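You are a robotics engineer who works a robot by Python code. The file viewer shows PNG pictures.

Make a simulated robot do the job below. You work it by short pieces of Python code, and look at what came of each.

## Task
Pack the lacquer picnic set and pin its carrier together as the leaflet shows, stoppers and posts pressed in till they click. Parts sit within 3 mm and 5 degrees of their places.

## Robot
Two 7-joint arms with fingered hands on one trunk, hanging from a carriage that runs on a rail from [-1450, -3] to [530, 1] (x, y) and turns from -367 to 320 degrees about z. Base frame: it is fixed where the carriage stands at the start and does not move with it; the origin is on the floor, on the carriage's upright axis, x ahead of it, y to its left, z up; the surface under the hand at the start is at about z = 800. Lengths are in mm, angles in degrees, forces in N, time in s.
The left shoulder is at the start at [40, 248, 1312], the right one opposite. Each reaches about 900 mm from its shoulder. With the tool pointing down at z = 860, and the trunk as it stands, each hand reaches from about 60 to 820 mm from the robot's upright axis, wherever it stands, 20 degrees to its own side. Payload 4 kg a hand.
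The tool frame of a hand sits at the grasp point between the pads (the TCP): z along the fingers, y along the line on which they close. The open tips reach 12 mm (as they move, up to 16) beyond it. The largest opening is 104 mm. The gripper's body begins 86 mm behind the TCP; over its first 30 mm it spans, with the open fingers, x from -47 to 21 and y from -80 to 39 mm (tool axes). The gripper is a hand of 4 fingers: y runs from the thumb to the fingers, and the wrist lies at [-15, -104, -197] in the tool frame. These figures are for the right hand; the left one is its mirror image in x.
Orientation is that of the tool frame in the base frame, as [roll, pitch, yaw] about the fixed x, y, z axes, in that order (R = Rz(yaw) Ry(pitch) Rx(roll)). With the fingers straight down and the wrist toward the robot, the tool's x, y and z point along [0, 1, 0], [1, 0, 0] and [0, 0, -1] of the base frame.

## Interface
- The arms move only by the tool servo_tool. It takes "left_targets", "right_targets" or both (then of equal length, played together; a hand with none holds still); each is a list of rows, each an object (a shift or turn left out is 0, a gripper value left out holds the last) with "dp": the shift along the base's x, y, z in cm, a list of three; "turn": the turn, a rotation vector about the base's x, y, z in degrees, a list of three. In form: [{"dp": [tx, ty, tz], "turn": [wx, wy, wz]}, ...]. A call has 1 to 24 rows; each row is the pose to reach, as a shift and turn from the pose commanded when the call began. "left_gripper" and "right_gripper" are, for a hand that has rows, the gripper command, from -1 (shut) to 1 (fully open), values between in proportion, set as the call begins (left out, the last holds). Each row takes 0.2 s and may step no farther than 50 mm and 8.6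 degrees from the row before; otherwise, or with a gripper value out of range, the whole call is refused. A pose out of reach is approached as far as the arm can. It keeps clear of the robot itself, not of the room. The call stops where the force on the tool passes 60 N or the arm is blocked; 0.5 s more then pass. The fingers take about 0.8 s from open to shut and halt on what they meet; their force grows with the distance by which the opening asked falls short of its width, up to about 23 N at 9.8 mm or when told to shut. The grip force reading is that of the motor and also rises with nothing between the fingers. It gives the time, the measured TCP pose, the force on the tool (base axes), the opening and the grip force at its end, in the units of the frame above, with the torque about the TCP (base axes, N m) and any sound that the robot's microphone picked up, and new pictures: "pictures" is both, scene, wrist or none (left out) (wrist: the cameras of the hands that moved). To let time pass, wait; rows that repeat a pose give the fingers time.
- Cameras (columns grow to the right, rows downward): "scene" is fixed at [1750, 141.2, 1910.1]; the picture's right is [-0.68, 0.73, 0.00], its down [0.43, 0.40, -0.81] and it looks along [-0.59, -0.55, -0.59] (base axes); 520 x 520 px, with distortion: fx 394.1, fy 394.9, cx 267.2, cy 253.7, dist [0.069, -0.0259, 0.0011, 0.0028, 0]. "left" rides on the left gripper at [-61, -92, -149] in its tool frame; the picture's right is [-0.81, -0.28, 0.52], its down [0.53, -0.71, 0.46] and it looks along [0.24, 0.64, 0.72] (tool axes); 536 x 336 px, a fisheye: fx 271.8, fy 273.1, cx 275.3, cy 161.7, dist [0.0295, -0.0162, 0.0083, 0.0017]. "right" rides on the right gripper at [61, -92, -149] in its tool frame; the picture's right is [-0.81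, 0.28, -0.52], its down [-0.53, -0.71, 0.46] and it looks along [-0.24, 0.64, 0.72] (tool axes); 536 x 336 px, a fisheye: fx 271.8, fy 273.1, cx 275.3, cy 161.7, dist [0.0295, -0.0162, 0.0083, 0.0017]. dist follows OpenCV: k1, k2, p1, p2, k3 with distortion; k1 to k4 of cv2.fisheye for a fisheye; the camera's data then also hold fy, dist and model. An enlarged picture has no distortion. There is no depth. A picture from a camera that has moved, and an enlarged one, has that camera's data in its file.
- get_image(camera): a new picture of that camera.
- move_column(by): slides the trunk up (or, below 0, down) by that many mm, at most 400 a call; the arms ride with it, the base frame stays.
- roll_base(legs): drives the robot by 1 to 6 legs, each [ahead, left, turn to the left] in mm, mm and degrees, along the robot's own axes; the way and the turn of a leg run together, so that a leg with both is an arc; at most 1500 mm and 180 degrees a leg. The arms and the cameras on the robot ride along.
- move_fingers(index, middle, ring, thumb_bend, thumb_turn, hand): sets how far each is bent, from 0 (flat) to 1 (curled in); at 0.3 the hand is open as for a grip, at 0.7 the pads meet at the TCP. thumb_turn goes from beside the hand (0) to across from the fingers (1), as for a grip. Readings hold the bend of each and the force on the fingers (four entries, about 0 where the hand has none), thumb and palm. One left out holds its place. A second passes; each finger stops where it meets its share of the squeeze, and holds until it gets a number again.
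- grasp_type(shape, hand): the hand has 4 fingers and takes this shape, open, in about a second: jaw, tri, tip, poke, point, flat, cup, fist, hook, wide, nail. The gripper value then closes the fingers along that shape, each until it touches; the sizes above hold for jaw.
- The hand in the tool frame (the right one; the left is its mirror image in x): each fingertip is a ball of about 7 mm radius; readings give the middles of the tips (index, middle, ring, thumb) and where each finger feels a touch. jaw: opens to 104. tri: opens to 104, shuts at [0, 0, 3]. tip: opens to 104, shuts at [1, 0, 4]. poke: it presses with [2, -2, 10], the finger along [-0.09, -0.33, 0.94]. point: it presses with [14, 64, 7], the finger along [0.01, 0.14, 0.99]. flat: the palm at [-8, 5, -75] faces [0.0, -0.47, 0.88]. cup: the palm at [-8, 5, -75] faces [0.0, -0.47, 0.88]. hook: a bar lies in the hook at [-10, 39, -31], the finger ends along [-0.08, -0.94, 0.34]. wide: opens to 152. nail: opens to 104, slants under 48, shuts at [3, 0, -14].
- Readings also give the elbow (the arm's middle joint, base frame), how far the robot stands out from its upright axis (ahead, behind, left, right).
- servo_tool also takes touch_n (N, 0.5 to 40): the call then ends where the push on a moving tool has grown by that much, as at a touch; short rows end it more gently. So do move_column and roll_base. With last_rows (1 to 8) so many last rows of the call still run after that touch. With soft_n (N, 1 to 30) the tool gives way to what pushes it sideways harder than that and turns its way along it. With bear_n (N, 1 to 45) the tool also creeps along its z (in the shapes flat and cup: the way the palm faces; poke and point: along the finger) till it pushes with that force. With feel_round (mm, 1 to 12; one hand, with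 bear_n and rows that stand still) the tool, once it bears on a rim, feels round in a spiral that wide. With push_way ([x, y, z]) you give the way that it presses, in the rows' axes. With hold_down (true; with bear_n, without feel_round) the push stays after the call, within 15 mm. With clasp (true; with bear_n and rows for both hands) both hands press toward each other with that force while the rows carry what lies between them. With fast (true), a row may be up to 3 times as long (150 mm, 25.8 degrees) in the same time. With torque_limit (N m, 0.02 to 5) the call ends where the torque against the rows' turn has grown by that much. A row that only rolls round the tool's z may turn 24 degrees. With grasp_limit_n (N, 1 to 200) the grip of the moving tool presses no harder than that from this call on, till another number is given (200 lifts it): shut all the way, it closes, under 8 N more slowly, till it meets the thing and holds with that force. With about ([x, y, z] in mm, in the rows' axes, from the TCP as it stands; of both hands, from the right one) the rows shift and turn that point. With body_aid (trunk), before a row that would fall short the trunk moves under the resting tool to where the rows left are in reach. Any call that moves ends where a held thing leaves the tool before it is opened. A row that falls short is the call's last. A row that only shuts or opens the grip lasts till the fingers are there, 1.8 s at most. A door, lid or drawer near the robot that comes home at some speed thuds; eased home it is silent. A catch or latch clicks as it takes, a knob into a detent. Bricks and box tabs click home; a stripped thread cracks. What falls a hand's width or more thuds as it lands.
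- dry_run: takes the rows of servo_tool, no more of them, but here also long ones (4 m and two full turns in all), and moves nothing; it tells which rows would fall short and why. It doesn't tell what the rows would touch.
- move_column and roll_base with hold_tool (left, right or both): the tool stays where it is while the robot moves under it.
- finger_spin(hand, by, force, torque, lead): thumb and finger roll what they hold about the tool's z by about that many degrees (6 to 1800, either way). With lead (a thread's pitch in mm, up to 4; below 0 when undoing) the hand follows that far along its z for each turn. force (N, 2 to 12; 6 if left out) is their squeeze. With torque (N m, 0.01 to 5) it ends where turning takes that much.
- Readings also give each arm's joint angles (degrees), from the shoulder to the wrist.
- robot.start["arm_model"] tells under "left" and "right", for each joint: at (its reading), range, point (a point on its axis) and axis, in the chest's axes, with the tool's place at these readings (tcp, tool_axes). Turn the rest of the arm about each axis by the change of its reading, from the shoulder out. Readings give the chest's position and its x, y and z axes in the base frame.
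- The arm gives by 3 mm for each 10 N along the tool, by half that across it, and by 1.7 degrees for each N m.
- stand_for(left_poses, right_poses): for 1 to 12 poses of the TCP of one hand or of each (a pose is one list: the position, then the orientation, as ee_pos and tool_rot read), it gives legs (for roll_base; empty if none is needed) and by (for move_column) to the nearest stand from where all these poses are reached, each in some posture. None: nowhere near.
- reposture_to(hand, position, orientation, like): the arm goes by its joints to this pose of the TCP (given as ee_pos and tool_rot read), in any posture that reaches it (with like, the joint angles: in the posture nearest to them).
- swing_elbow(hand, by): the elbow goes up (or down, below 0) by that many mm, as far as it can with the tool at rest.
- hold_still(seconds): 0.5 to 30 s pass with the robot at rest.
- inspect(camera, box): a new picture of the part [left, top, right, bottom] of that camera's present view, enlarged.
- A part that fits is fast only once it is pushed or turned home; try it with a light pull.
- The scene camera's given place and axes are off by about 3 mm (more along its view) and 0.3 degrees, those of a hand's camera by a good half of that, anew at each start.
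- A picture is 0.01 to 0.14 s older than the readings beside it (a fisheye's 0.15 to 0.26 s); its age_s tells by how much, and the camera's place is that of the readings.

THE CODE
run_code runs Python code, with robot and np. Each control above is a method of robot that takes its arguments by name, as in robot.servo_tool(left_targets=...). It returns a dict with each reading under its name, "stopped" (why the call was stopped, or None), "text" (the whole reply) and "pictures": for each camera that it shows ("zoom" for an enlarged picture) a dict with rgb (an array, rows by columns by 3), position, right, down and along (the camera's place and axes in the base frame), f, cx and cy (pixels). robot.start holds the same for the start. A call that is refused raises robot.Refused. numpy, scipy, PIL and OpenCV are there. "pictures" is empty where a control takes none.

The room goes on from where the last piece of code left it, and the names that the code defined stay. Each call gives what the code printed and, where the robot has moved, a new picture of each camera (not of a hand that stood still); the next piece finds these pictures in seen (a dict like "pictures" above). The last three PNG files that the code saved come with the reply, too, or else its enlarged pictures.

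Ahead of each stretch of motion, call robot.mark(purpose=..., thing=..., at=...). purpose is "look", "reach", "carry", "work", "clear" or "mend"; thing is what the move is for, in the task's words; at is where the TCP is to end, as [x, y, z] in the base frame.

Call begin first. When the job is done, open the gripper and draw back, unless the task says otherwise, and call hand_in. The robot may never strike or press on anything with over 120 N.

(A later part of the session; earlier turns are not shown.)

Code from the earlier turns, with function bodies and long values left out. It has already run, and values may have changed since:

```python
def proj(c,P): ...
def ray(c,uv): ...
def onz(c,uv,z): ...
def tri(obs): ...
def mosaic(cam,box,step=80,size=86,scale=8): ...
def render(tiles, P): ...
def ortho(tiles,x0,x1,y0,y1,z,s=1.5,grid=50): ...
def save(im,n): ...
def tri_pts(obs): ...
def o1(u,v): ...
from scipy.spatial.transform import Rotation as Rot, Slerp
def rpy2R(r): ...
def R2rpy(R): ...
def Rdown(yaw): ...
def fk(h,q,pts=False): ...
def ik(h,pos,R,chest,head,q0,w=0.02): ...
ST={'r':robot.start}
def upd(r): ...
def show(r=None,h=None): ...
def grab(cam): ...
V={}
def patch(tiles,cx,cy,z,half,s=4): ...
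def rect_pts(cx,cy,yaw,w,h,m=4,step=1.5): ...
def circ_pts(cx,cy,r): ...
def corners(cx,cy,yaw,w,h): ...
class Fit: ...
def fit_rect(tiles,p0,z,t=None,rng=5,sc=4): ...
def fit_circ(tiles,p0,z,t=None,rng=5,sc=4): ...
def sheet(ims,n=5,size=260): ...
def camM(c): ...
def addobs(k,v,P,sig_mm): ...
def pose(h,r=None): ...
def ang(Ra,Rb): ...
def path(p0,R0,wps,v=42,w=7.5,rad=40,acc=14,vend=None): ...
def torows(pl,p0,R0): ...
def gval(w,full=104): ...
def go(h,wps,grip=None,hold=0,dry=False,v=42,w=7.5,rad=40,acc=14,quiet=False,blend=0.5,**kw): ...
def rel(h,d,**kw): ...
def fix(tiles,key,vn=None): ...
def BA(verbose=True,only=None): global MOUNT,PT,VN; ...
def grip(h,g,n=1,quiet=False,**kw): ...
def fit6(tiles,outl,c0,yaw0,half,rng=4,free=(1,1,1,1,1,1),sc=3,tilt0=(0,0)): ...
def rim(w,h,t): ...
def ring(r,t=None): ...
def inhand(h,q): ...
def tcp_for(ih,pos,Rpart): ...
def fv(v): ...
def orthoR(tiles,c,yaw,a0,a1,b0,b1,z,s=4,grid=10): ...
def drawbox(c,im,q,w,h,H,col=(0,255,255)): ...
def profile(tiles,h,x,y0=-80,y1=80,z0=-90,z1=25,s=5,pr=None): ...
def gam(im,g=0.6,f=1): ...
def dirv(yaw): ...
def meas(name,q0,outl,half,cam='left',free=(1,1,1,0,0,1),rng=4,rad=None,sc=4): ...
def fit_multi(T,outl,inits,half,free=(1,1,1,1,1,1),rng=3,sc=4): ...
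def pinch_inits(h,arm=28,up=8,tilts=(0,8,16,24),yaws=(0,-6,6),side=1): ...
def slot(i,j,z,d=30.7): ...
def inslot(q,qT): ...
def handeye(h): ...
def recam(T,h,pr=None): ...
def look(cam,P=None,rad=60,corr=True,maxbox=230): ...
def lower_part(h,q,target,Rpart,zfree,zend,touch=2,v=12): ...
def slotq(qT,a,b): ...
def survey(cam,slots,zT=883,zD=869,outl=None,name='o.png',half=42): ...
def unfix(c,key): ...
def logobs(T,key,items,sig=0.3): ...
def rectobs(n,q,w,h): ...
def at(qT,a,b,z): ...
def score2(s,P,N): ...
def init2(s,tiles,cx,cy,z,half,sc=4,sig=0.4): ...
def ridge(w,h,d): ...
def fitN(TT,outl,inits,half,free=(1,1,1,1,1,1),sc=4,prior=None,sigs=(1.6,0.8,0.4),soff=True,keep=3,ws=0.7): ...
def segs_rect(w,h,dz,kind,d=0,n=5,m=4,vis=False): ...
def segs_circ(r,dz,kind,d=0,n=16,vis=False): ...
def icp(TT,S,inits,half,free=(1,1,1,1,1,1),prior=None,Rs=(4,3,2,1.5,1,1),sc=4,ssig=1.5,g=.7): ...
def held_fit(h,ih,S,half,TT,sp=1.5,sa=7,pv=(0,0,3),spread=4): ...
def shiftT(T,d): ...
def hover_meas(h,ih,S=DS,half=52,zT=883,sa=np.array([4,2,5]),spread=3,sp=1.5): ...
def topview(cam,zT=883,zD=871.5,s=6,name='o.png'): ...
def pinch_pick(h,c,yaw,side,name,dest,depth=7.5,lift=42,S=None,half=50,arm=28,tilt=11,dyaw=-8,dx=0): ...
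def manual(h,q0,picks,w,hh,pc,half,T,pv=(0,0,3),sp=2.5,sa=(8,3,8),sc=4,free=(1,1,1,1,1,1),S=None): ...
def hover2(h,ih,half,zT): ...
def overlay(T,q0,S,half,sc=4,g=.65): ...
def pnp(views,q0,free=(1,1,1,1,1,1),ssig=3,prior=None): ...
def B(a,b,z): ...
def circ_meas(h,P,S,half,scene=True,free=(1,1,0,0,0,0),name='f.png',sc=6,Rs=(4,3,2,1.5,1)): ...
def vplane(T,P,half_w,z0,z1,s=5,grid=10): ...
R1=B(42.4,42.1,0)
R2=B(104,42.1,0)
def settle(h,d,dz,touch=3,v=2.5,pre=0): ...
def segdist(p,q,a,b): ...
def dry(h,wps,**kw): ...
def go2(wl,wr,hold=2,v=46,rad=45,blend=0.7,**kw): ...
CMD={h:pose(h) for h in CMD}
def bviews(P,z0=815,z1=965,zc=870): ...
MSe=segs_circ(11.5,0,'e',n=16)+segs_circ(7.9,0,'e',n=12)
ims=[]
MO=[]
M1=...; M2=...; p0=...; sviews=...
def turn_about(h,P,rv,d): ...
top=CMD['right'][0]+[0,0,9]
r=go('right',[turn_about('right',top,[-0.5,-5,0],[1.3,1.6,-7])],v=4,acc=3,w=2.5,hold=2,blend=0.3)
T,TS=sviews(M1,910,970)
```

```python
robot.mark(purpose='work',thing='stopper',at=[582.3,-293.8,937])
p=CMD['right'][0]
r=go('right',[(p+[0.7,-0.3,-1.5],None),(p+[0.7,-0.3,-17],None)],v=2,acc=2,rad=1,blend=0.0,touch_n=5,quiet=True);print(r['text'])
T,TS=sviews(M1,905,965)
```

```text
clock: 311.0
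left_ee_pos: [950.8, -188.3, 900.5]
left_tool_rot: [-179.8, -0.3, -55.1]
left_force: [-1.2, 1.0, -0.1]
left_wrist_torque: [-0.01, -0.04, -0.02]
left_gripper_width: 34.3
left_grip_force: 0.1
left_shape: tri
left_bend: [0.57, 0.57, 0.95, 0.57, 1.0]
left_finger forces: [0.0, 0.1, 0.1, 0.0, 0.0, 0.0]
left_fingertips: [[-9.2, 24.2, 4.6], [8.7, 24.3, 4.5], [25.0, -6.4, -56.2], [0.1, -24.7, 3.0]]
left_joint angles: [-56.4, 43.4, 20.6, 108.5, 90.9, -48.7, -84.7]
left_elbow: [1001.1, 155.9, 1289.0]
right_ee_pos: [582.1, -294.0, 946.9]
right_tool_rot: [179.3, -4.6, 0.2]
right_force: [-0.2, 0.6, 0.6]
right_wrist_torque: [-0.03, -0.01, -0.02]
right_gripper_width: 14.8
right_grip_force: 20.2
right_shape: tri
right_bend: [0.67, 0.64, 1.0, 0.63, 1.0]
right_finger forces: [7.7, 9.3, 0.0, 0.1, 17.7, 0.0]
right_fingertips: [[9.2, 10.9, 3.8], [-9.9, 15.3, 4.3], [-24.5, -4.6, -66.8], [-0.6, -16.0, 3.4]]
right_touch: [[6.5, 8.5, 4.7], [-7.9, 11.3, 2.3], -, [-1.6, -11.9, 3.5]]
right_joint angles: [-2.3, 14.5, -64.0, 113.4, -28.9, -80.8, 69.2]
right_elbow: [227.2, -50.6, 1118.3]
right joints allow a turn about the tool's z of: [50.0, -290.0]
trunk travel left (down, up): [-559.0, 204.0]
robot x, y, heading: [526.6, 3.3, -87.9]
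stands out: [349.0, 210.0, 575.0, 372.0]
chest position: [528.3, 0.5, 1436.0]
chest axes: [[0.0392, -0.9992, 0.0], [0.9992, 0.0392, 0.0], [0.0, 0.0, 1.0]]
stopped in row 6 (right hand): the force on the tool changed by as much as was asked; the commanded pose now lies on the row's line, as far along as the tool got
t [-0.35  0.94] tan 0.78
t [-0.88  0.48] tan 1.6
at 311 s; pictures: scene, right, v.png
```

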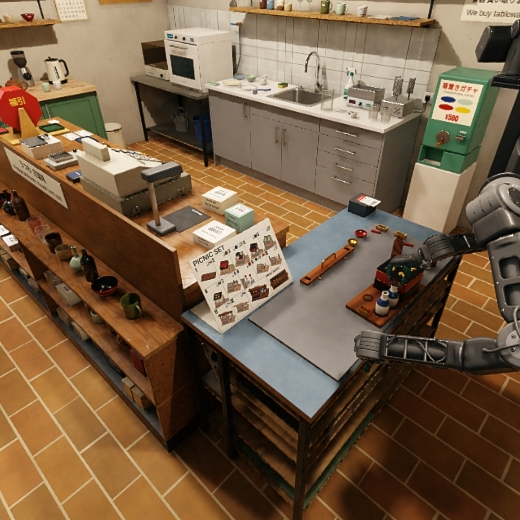

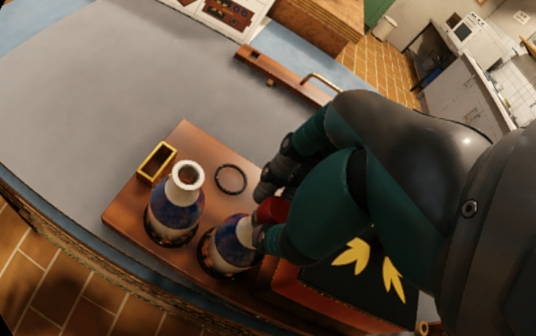

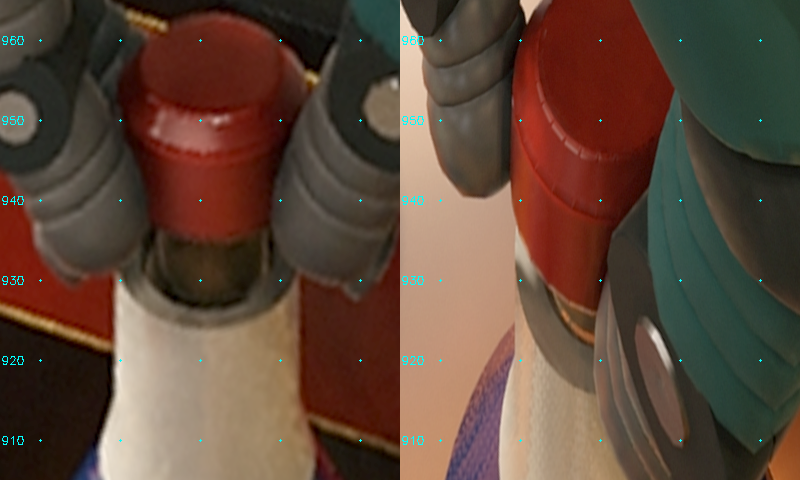

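```python
def sounds(r):
    L=[l for l in r['text'].split('\n') if not l.startswith(('left','right','trunk','robot x','stands','chest','clock'))];print(L)
def press(h,f,n=8,way=(0,0,-1),**kw):
    r=upd(robot.servo_tool(**{h+'_targets':[{'dp':[0,0,0]}]*n},bear_n=f,push_way=list(way),**kw));CMD[h]=pose(h);show(r,h);sounds(r);return r
r=press('right',14)
T,TS=sviews(M1,905,965)
```

```text
stopped: None clock 312.9
right pos [582.0, -294.1, 930.3] rot [179.2, -4.6, 0.2] F [-0.1, 0.1, 6.1] T [-0.1, 0.06, -0.01] w 15.4 ff [8.0, 10.8, 0.0, 0.1, 15.7, 0.0] q [-3.0, 15.0, -64.0, 111.0, -30.0, -78.0, 71.0]
right_touch [[4.7, 8.0, 1.3], [-5.4, 10.6, 8.7], None, [-1.3, -11.2, 0.6]]
['heard: snap']
t [-0.35  0.94] tan 0.78
t [-0.88  0.47] tan 1.43
at 313 s; pictures: scene, right, v.png
```

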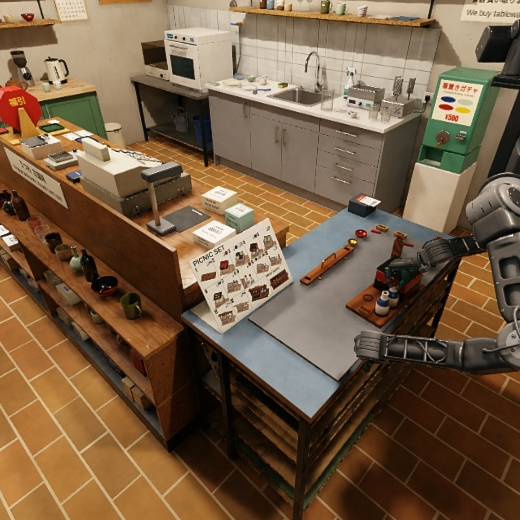

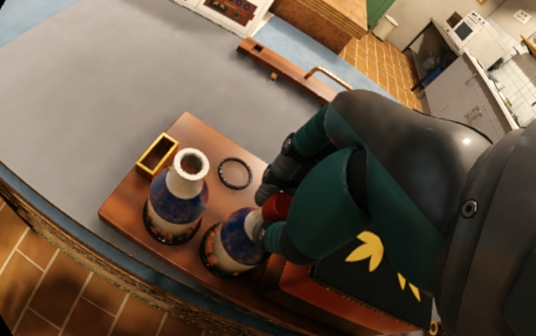

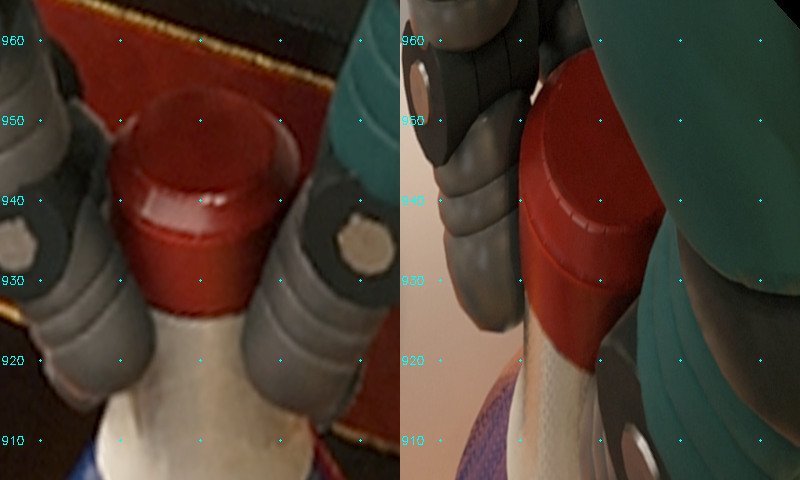

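```python
robot.mark(purpose='clear',thing='stopper',at=[570,-310,1010])
r=grip('right',gval(40),quiet=True)
R6=fix(V['R6'],'R');save(gam(orthoR(R6,[107,-363],0,-22,22,-22,22,835.7,8),.7),'f1.png')
p0=CMD['right'][0]
wr=[(p0+[-3,0,45],None),([540,-370,1020],Rdown(0)),([330,-440,1020],None),([125,-400,1005],None),([107,-363,868],None)]
robot.mark(purpose='reach',thing='stopper',at=[107,-363,831.5])
if dry('right',wr+[([107,-363,830],None)]):
    r=go('right',wr,v=46,hold=2,blend=0.5,rad=40);print(r['right_elbow'])
    T=look('right',[107,-363,828],30);save(gam(orthoR(T,[107,-363],0,-22,22,-22,22,835.7,8),.7),'f.png')
    TS=look('scene',M1+[0,0,5],40);save(vplane(TS,M1,25,905,965,8),'v.png')
```

```text
stopped: None clock 318.8
right pos [104.8, -360.4, 866.1] rot [-179.7, -0.4, 0.2] F [0.9, -0.6, 0.0] T [0.0, -0.03, 0.03] w 39.9 ff [0.1, 0.0, 0.0, 0.0, 0.0, 0.0] q [-34.0, 58.0, -10.0, 103.0, 16.0, -25.0, 46.0]
[5.3, 13.2, 1274.7]
at 319 s; pictures: scene, right, f1.png, f.png, v.png
```

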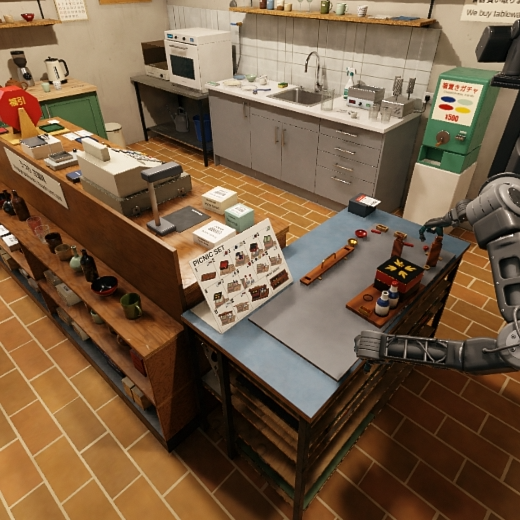

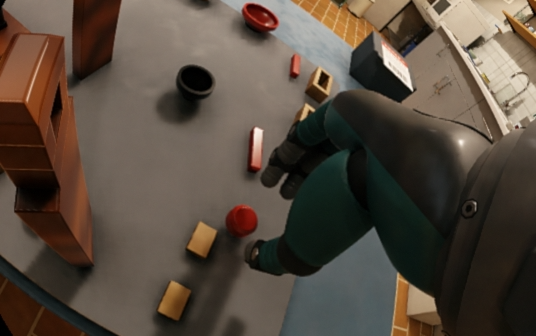

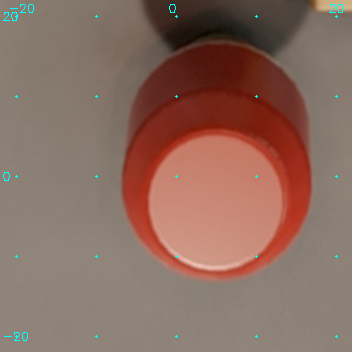

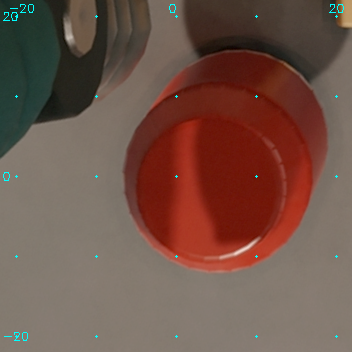

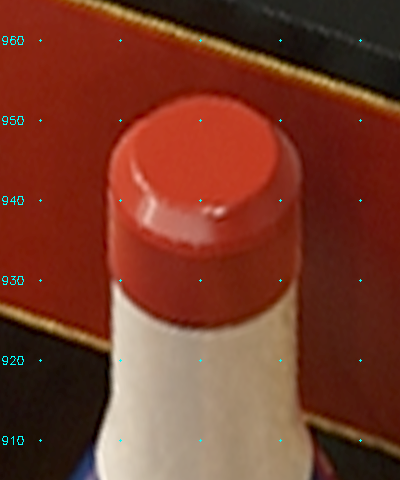

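```python
V['R7']=recam(grab('right'),'right')
r=go('right',[([111.6,-364.8,856],Rdown(40))],v=20,acc=9,hold=2,blend=0.7)
T=look('right',[111.6,-364.8,828],26)
q,o,val,im=icp([T],segs_circ(11.8,-3.5,'e',n=16)+segs_circ(9.0,0,'e',n=12),[np.r_[111.6,-364.8,835.7,0,0,0]],20,free=(1,1,0,0,0,0),sc=8,Rs=(2.5,1.5,1,.8));print(np.round(q,2),val);save(im,'f.png')
```

```text
stopped: None clock 321.1
right pos [114.2, -366.2, 855.1] rot [179.9, 0.5, 39.8] F [-0.3, -0.2, -0.2] T [-0.03, 0.04, -0.05] w 39.9 ff [0.0, 0.1, 0.0, 0.0, 0.1, 0.0] q [50.0, 76.0, -111.0, 91.0, 29.0, 8.0, 33.0]
[ 111.37 -364.64  835.7     0.      0.      0.  ] [12.0]
at 321 s; pictures: scene, right, f.png
```

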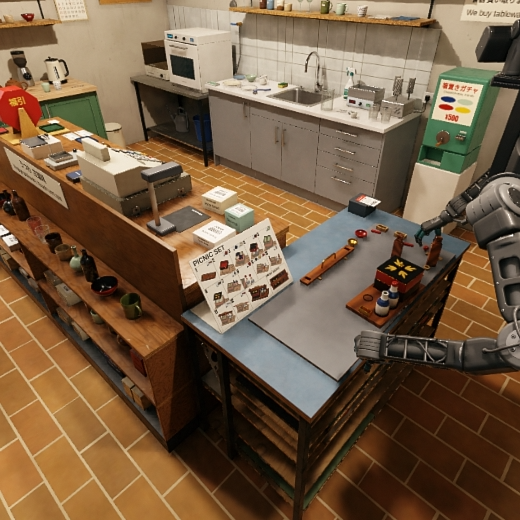

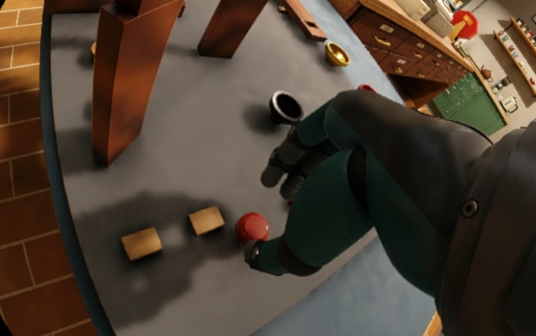

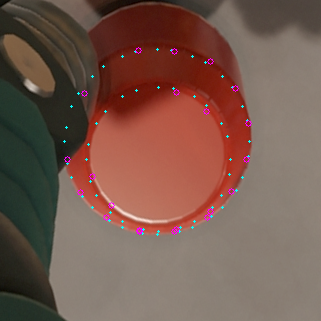

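```python
wr=[([111.4,-368,920],None),([130,-420,1010],None),([330,-440,1020],None),([600,-370,1015],None),(M2+[0,0,55],None),(M2+[0,0,26],None)]
if dry('right',[([111.4,-364.7,832],None)]+wr):
    r=go('right',[([111.4,-364.7,832],Rdown(40))],v=12,acc=6,blend=0.7)
    r=grip('right',-1,grasp_limit_n=20)
    robot.mark(purpose='carry',thing='stopper',at=[645.3,-297.4,941])
    r=go('right',wr,v=46,acc=10,hold=3,blend=0.5,rad=40);print(r['right_fingertips'],r['right_elbow'])
    T,TS=sviews(M2)
```

```text
right right hand would fall short: row 15, 16, 17, 18, 19, 20, 21 (row 15: joint 5, 7 at its end (1 is at the shoulder); short by 41.0 mm and 1.0 degrees; another posture of the arm reaches the last pose; with body_aid the robot looks for a place from which the rows are in reach)
at 321 s; pictures: scene
```

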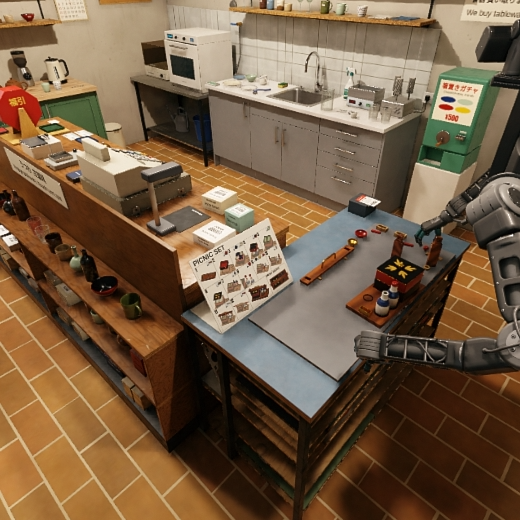

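```python
print(ST['r']['right_elbow'])
for y1,y2,y3 in ((20,0,30),(0,0,30),(0,0,0),(40,60,40),(20,20,20),(-20,-20,30)):
    wr=[([111.4,-364.7,832],Rdown(40)),([111.4,-368,900],Rdown(max(y1,20))),([130,-420,1010],Rdown(y1)),([330,-440,1020],Rdown(y2)),([600,-370,1015],Rdown(y3)),(M2+[0,0,26],None)]
    print(y1,y2,y3,dry('right',wr))
```

```text
[-25.3, -131.2, 1358.7]
20 0 30 True
0 0 30 True
0 0 0 True
right right hand would fall short: row 16, 17, 18, 19, 20, 21 (row 16: joint 5, 7 at its end (1 is at the shoulder); short by 23.0 mm and 2.0 degrees; another posture of the arm reaches the last pose; with body_aid the robot looks for a place from which the rows are in reach)
40 60 40 False
20 20 20 True
-20 -20 30 True
at 321 s; pictures: scene
```

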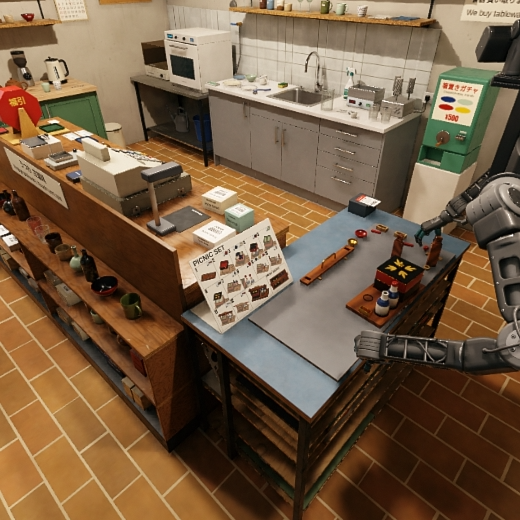

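```python
r=go('right',[([111.4,-364.7,832],Rdown(40))],v=12,acc=6,blend=0.7)
r=grip('right',-1,grasp_limit_n=20)
robot.mark(purpose='carry',thing='stopper',at=[645.3,-297.4,941])
wr=[([111.4,-368,900],Rdown(20)),([130,-420,1010],Rdown(15)),([330,-440,1020],Rdown(10)),([600,-370,1015],Rdown(30)),(M2+[0,0,55],None),(M2+[0,0,27],None)]
if dry('right',wr):
    r=go('right',wr,v=46,acc=10,hold=3,blend=0.5,rad=40);print(r['right_fingertips'],r['right_elbow'])
    T,TS=sviews(M2)
```

```text
stopped: None clock 322.2
right pos [110.2, -365.0, 832.0] rot [-179.9, 0.0, 39.8] F [1.2, -0.6, -0.3] T [0.04, 0.01, -0.01] w 39.9 ff [0.0, 0.1, 0.1, 0.0, 0.0, 0.0] q [45.0, 73.0, -109.0, 86.0, 31.0, 11.0, 32.0]
stopped: None clock 323.7
right pos [109.9, -364.5, 832.1] rot [-179.9, 0.0, 39.8] F [0.6, -1.1, 0.6] T [0.02, -0.02, -0.01] w 15.4 ff [6.1, 7.5, 0.1, 0.0, 12.6, 0.1] q [45.0, 73.0, -109.0, 86.0, 31.0, 10.0, 32.0]
right_touch [[5.0, 11.9, 3.5], [-5.7, 8.5, 3.6], None, [0.8, -11.0, 2.8]]
 tips [[9.2, 16.0, 4.2], [-8.9, 13.3, 3.4], [-25.7, -6.6, -57.1], [0.6, -16.0, 2.6]] gf 14.4
stopped: None clock 329.8
right pos [645.4, -297.9, 959.5] rot [179.8, 0.2, 30.1] F [-0.1, -0.1, 0.0] T [-0.01, -0.01, -0.02] w 14.6 ff [6.6, 8.0, 0.0, 0.0, 12.6, 0.0] q [7.0, 11.0, -68.0, 109.0, -14.0, -74.0, 43.0]
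right_touch [[7.8, 10.6, 4.1], [-6.0, 9.0, 3.7], None, [1.2, -11.4, 3.0]]
[[9.4, 16.4, 4.2], [-7.8, 12.3, 3.9], [-25.0, -3.5, -65.9], [0.6, -16.0, 2.6]] [248.1, -98.9, 1119.5]
t [-0.37  0.93] tan 0.82
t [-1.    0.08] tan 1.62
at 330 s; pictures: scene, right, v.png
```

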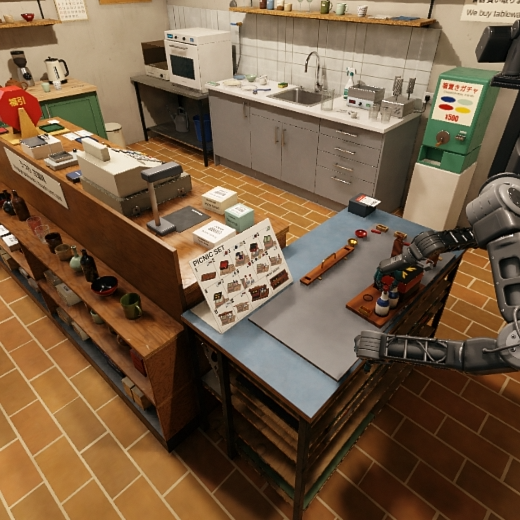

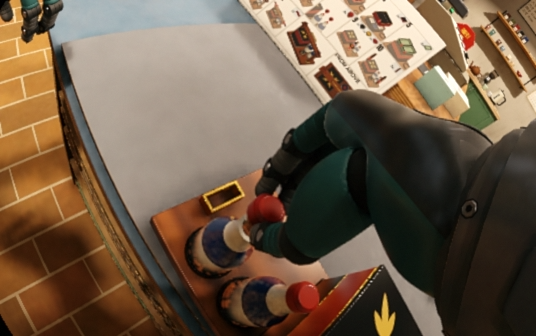

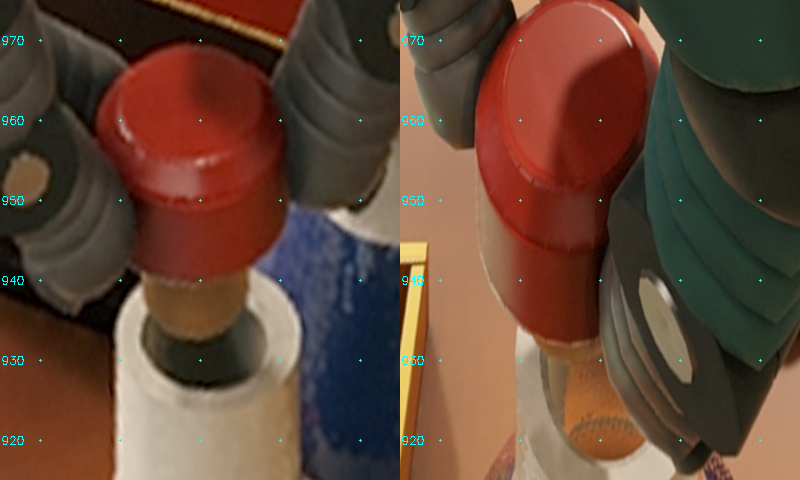

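```python
r=rel('right',[-4.4,-0.3,-5.5],v=4,acc=3,hold=2,blend=0.3)
T,TS=sviews(M2,910,970)
```

```text
stopped: None clock 330.9
right pos [641.6, -298.2, 955.8] rot [179.8, 0.2, 30.1] F [-0.5, -0.1, -0.4] T [-0.02, -0.04, 0.03] w 14.6 ff [6.7, 8.0, 0.0, 0.0, 12.6, 0.1] q [6.0, 12.0, -67.0, 109.0, -14.0, -73.0, 43.0]
right_touch [[6.7, 11.3, 3.2], [-6.6, 9.1, 4.5], None, [1.1, -11.4, 2.0]]
t [-0.37  0.93] tan 0.82
t [-1.    0.04] tan 1.58
at 331 s; pictures: scene, right, v.png
```

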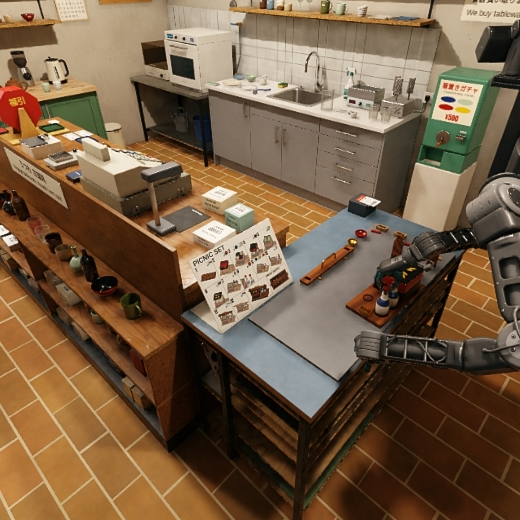

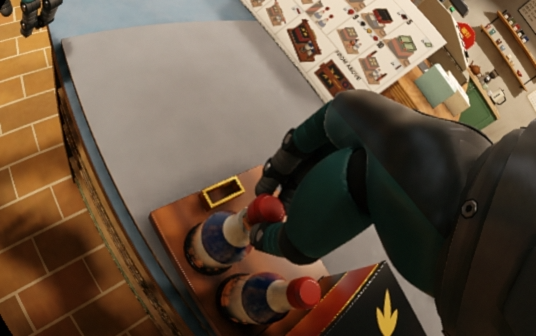

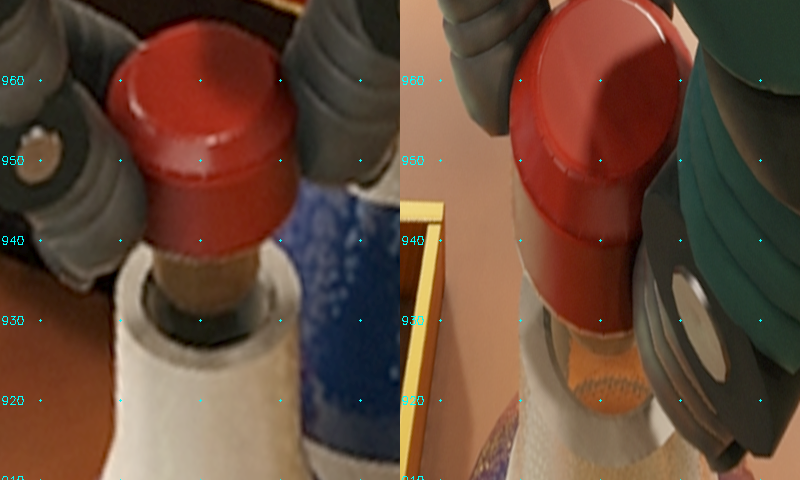

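```python
robot.mark(purpose='work',thing='stopper',at=[641,-298.3,938])
p=CMD['right'][0]
r=go('right',[(p+[-0.7,-0.1,-1.5],None),(p+[-0.7,-0.1,-15],None)],v=2,acc=2,rad=1,blend=0.0,touch_n=4,quiet=True);show(r,'right')
if 946<r['right_ee_pos'][2]<951 or r['right_ee_pos'][2]<946:
    r=press('right',14,n=7)
T,TS=sviews(M2,905,965)
```

```text
stopped: None clock 333.0
right pos [639.9, -297.8, 939.6] rot [179.9, 0.1, 30.3] F [0.0, -0.4, 2.5] T [-0.05, -0.04, 0.03] w 15.0 ff [8.7, 8.5, 0.0, 0.0, 15.6, 0.0] q [7.0, 12.0, -68.0, 107.0, -14.0, -71.0, 44.0]
right_touch [[6.9, 11.3, 3.1], [-6.1, 8.4, 4.2], None, [0.4, -11.3, 2.5]]
stopped: None clock 334.6
right pos [641.6, -299.3, 940.1] rot [179.9, 0.0, 30.3] F [-0.6, 2.2, 12.8] T [0.05, -0.03, 0.04] w 15.9 ff [11.3, 9.9, 0.1, 0.1, 21.2, 0.1] q [7.0, 12.0, -68.0, 107.0, -14.0, -70.0, 44.0]
right_touch [[6.5, 10.9, 2.4], [-6.7, 8.7, 3.1], None, [0.4, -12.0, 3.2]]
[]
t [-0.37  0.93] tan 0.82
t [-1.    0.04] tan 1.47
at 335 s; pictures: scene, right, v.png
```

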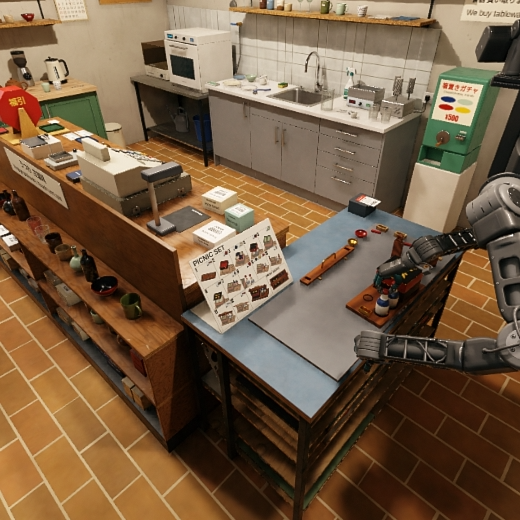

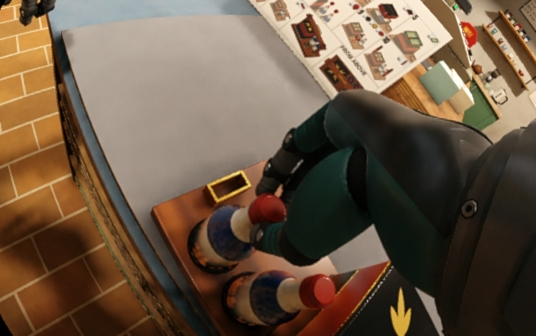

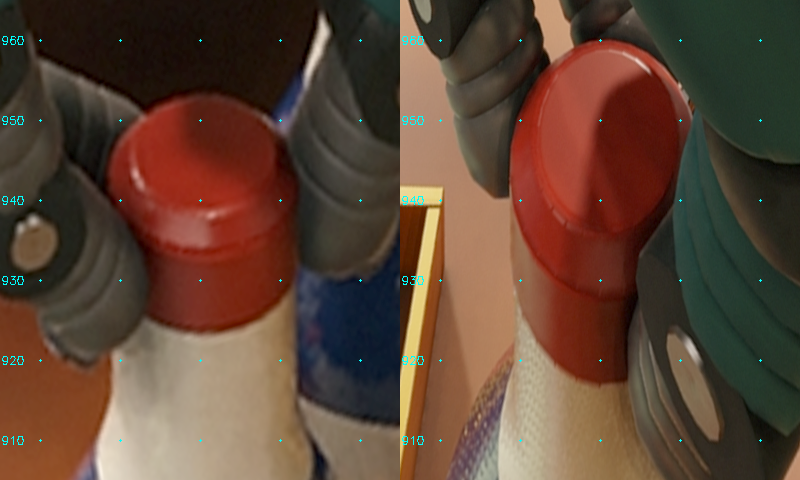

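```python
HIST=[]
def upd(r):
    HIST.append(r['text'])
    if 'heard' in r: print('HEARD',r['heard'])
    if 'left_ee_pos' in r or 'right_ee_pos' in r: ST['r']={**ST['r'],**r}
    return r
r=rel('right',[0,0,8],v=2,acc=2,hold=3,blend=0.5);print(r['right_mean force'])
T,TS=sviews(M2,905,965);TS=look('scene',R2+[0,0,850],40);save(vplane(TS,R2,40,805,900,5),'v2.png')
```

```text
stopped: None clock 336.3
right pos [640.9, -297.5, 940.4] rot [-180.0, 0.3, 30.1] F [0.1, -0.1, -0.9] T [-0.02, 0.01, -0.02] w 14.4 ff [7.2, 7.9, 0.0, 0.0, 12.2, 0.1] q [7.0, 12.0, -68.0, 107.0, -14.0, -71.0, 44.0]
right_touch [[5.3, 11.2, 3.3], [-5.6, 9.4, 4.8], None, [0.2, -11.3, 2.9]]
[-0.05, 0.34, -0.66]
t [-0.37  0.93] tan 0.82
t [-1.    0.04] tan 1.44
at 336 s; pictures: scene, v.png, v2.png
```

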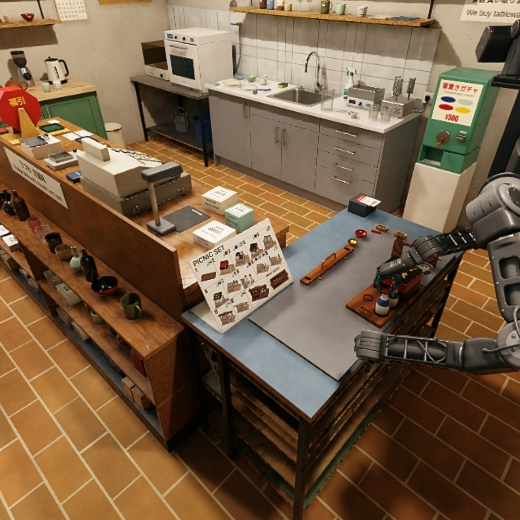

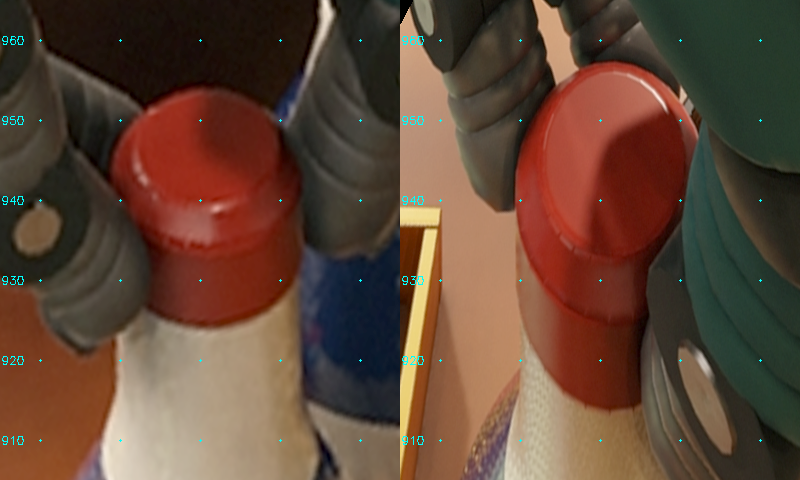

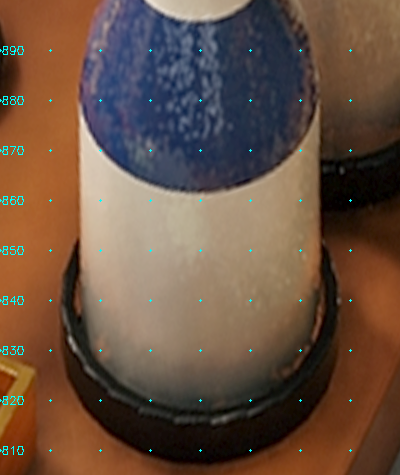

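```python
CMD['right']=pose('right')
r=rel('right',[0,0,3.5],v=2,acc=2,hold=3,blend=0.5);print(r['right_mean force'])
TS=look('scene',R2+[0,0,890],65,maxbox=80);save(vplane(TS,R2,40,805,965,5),'v2.png')
```

```text
stopped: None clock 337.6
right pos [641.2, -298.0, 942.0] rot [-179.9, 0.3, 30.1] F [0.8, -0.5, -1.3] T [-0.02, 0.0, 0.0] w 14.5 ff [7.2, 7.6, 0.0, 0.0, 12.1, 0.0] q [7.0, 12.0, -68.0, 107.0, -14.0, -71.0, 44.0]
right_touch [[5.1, 10.8, 2.9], [-6.0, 9.2, 3.7], None, [-0.4, -10.6, 3.1]]
[-0.15, 0.05, -1.36]
at 338 s; pictures: scene, v2.png
```

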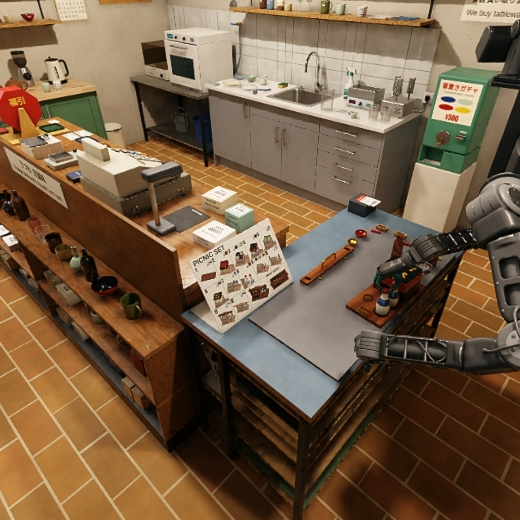

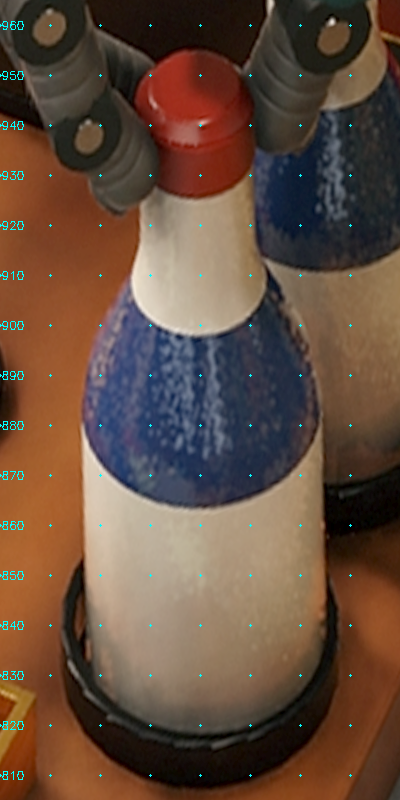

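```python
print(CMD['right'], pose('right'))
```

```text
(array([ 641.05, -297.75,  942.95]), array([[ 0.86513956,  0.50150659, -0.00496755],
       [ 0.50150386, -0.86515338, -0.0018709 ],
       [-0.00523596, -0.00087265, -0.99998591]])) (array([ 641.2, -298. ,  942. ]), array([[ 0.86513956,  0.50150207, -0.0054052 ],
       [ 0.50150386, -0.86515469, -0.00111591],
       [-0.00523596, -0.0017453 , -0.99998477]]))
at 338 s; pictures: none, as the robot has not moved
```

```python
robot.mark(purpose='work',thing='stopper 2',at=[641,-298,939])
r=rel('right',[0,0,-5],v=2,acc=2,touch_n=2.5,quiet=True);show(r,'right')
robot.mark(purpose='clear',thing='stopper 2',at=[641,-298,1005])
r=grip('right',gval(44))
wps=[(np.array([641,-300,1005.]),None),(np.array([560,-450,1010.]),Rdown(20)),(np.array([300,-620,960.]),Rdown(15)),(np.array([209.7,-656.6,885.]),Rdown(15))]
print(dry('right',wps))
```

```text
stopped: stopped in row 3 (right hand): the force on the tool changed by as much as was asked; the commanded pose now lies on the row's line, as far along as the tool got clock 339.0
right pos [642.0, -297.7, 941.3] rot [-179.9, 0.3, 30.1] F [1.0, 1.5, 0.6] T [-0.01, 0.01, -0.02] w 14.9 ff [8.8, 10.1, 0.0, 0.0, 15.2, 0.0] q [7.0, 12.0, -68.0, 107.0, -14.0, -71.0, 44.0]
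right_touch [[8.1, 11.2, 2.9], [-5.8, 9.0, 3.7], None, [0.2, -11.5, 2.8]]
stopped: None clock 340.3
right pos [641.9, -297.8, 941.1] rot [-179.9, 0.3, 30.1] F [0.1, -0.3, -1.0] T [0.02, -0.03, 0.02] w 44.6 ff [0.1, 0.0, 0.1, 0.0, 0.0, 0.0] q [7.0, 12.0, -68.0, 107.0, -14.0, -71.0, 44.0]
 tips [[9.0, 28.8, 4.4], [-9.6, 29.6, 3.7], [-24.9, -7.4, -56.1], [0.3, -31.1, 2.4]] gf 0.1
True
at 340 s; pictures: scene, right
```

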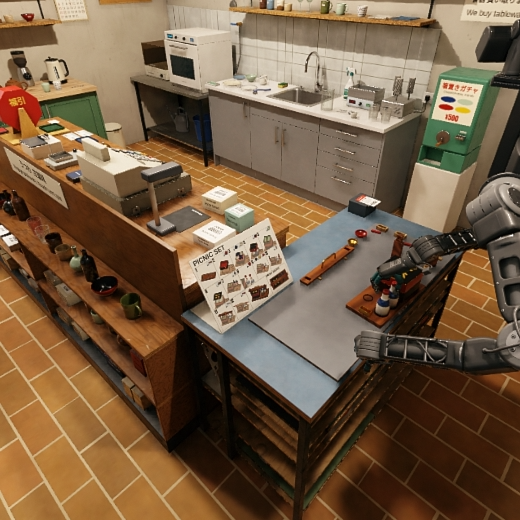

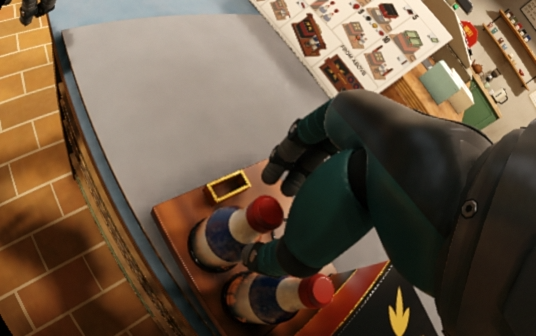

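```python
robot.mark(purpose='reach',thing='red cup',at=[210,-657,836])
if dry('right',wps): r=go('right',wps,grip=gval(76),hold=2)
print(r['right_fingertips'])
P=np.array([209.7,-656.6,837.])
T=look('right',P,45,maxbox=130);TS=look('scene',P,45,maxbox=80)
a=orthoR(T,P,0,-50,50,-50,50,837,5);b=orthoR(TS,P,0,-50,50,-50,50,837,5)
save(np.hstack([gam(a),gam(b)]),'o.png')
save(np.hstack([vplane(TS,P,45,800,870,6),vplane(T,P,45,800,870,6)]),'v.png')
```

```text
stopped: None clock 344.4
right pos [205.6, -659.3, 881.9] rot [179.9, -0.2, 14.9] F [-0.2, 0.6, -0.3] T [-0.01, -0.02, 0.01] w 76.5 ff [0.0, 0.1, 0.1, 0.1, 0.1, 0.0] q [32.0, 29.0, -34.0, 52.0, 51.0, -36.0, -13.0]
[[8.7, 44.7, 4.4], [-9.7, 44.8, 3.8], [-24.9, -7.4, -56.1], [0.3, -46.2, 2.1]]
at 344 s; pictures: scene, right, o.png, v.png
```

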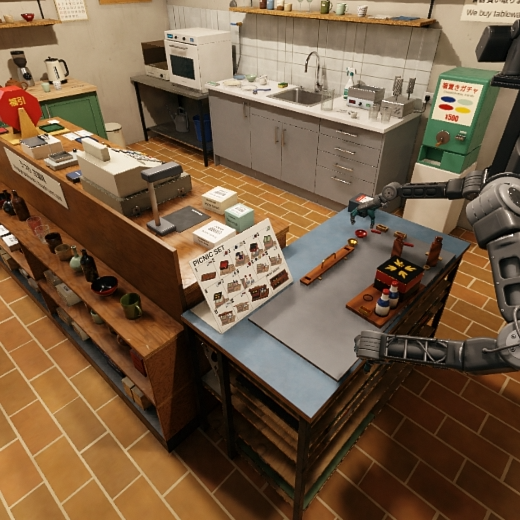

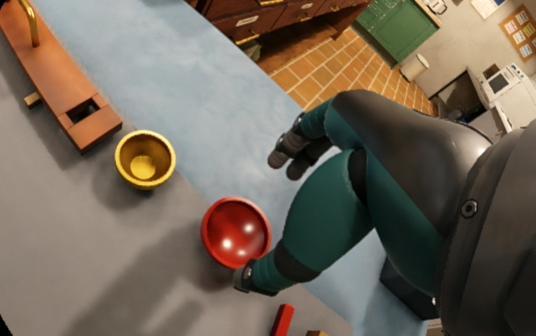

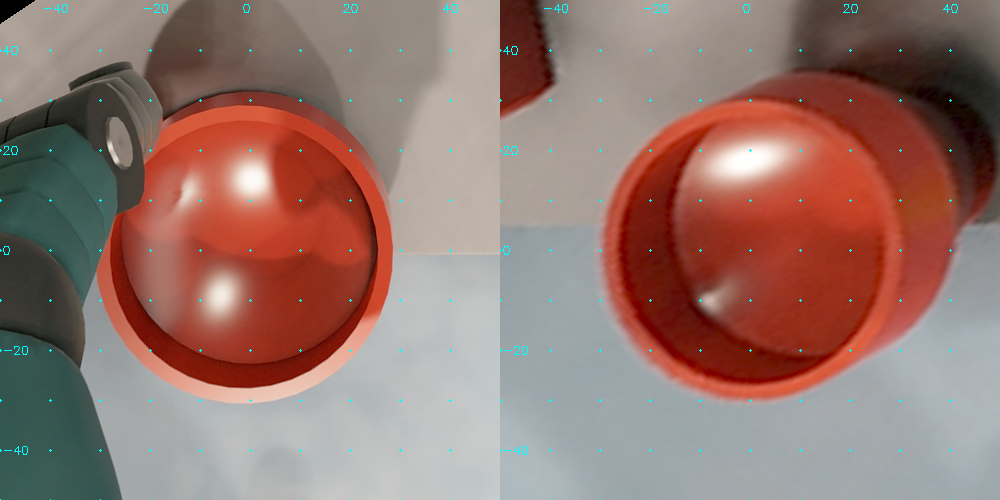

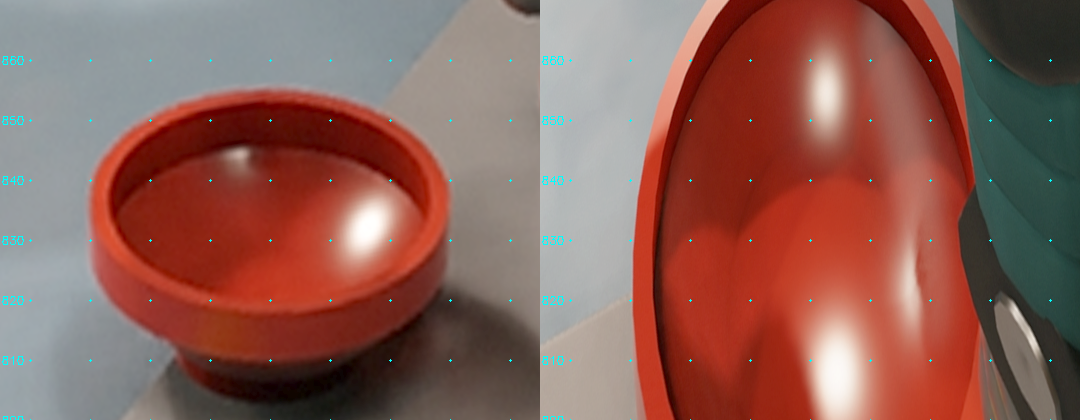

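```python
r=go('right',[(np.array([209,-657.2,862.]),Rdown(15)),(np.array([209,-657.2,836.5]),None)],v=18,acc=8,rad=10,hold=1)
```

```text
stopped: None clock 345.6
right pos [211.3, -655.6, 838.3] rot [179.9, -0.2, 14.8] F [-0.5, -0.4, 0.9] T [0.0, -0.02, -0.02] w 76.5 ff [0.0, 0.1, 0.0, 0.0, 0.0, 0.0] q [35.0, 24.0, -34.0, 38.0, 56.0, -30.0, -23.0]
at 346 s; pictures: scene, right
```

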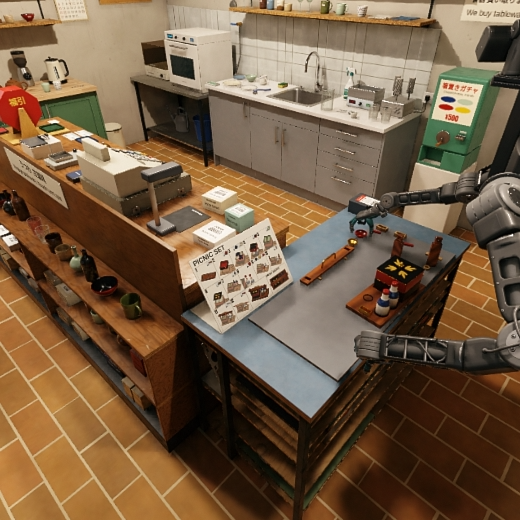

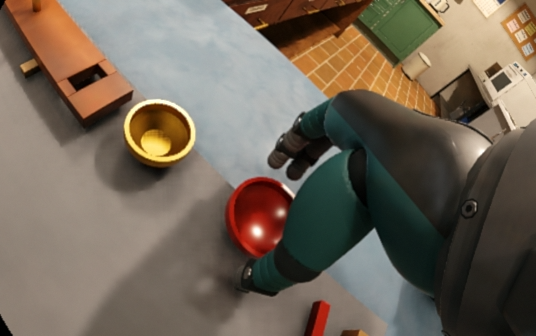

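```python
print(CMD['right'][0])
T=look('right',P,45,maxbox=130);TS=look('scene',P+[0,0,10],55,maxbox=80)
a=orthoR(T,P,0,-50,50,-50,50,837,5)
save(np.hstack([gam(a),vplane(TS,P,50,800,900,5)]),'o.png')
```

```text
[ 210.15 -656.4   837.4 ]
at 346 s; pictures: o.png
```

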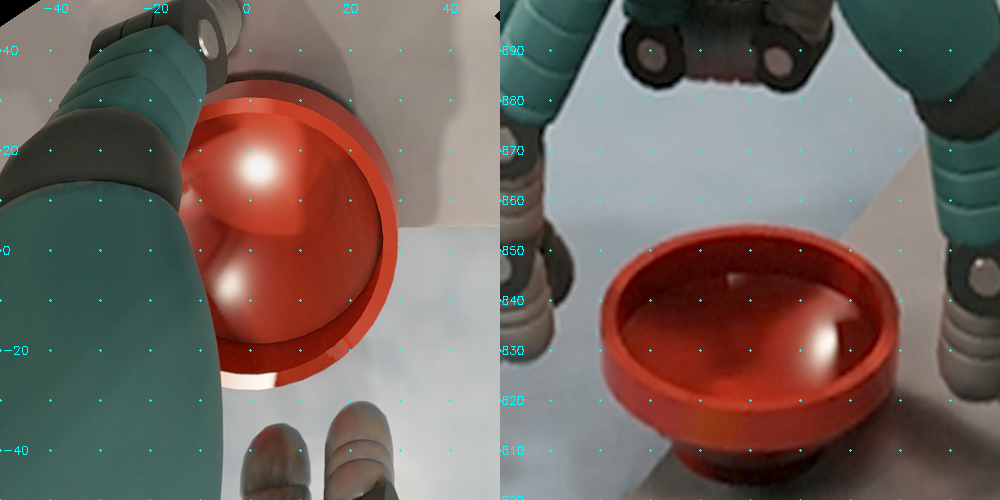

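```python
r=rel('right',[0,0.8,-2.2],v=3,acc=3,quiet=True)
r=grip('right',-1,grasp_limit_n=8)
r=grip('right',-1,n=3)
```

```text
stopped: None clock 348.0
right pos [210.2, -654.8, 836.3] rot [179.9, -0.2, 14.8] F [0.5, 0.3, 0.3] T [0.01, 0.03, 0.0] w 52.6 ff [4.0, 4.1, 0.0, 0.1, 7.3, 0.1] q [35.0, 24.0, -34.0, 38.0, 56.0, -30.0, -23.0]
right_touch [[8.0, 26.2, 3.7], [-7.7, 28.2, 3.2], None, [-1.8, -31.5, 3.2]]
 tips [[8.8, 30.5, 3.8], [-9.3, 32.4, 4.1], [-25.4, -6.8, -59.8], [0.4, -36.1, 3.0]] gf 7.8
stopped: None clock 349.0
right pos [210.1, -654.9, 836.3] rot [179.9, -0.2, 14.8] F [1.1, 0.6, -0.2] T [0.0, 0.0, -0.01] w 51.7 ff [4.1, 4.4, 0.1, 0.0, 7.8, 0.0] q [35.0, 24.0, -34.0, 38.0, 56.0, -30.0, -23.0]
right_touch [[7.9, 25.9, 3.8], [-7.5, 28.1, 4.0], None, [-2.0, -31.1, 2.3]]
 tips [[8.8, 30.5, 3.8], [-8.6, 31.6, 3.9], [-24.6, -5.3, -65.1], [0.2, -37.6, 3.2]] gf 7.9
at 349 s; pictures: scene, right
```

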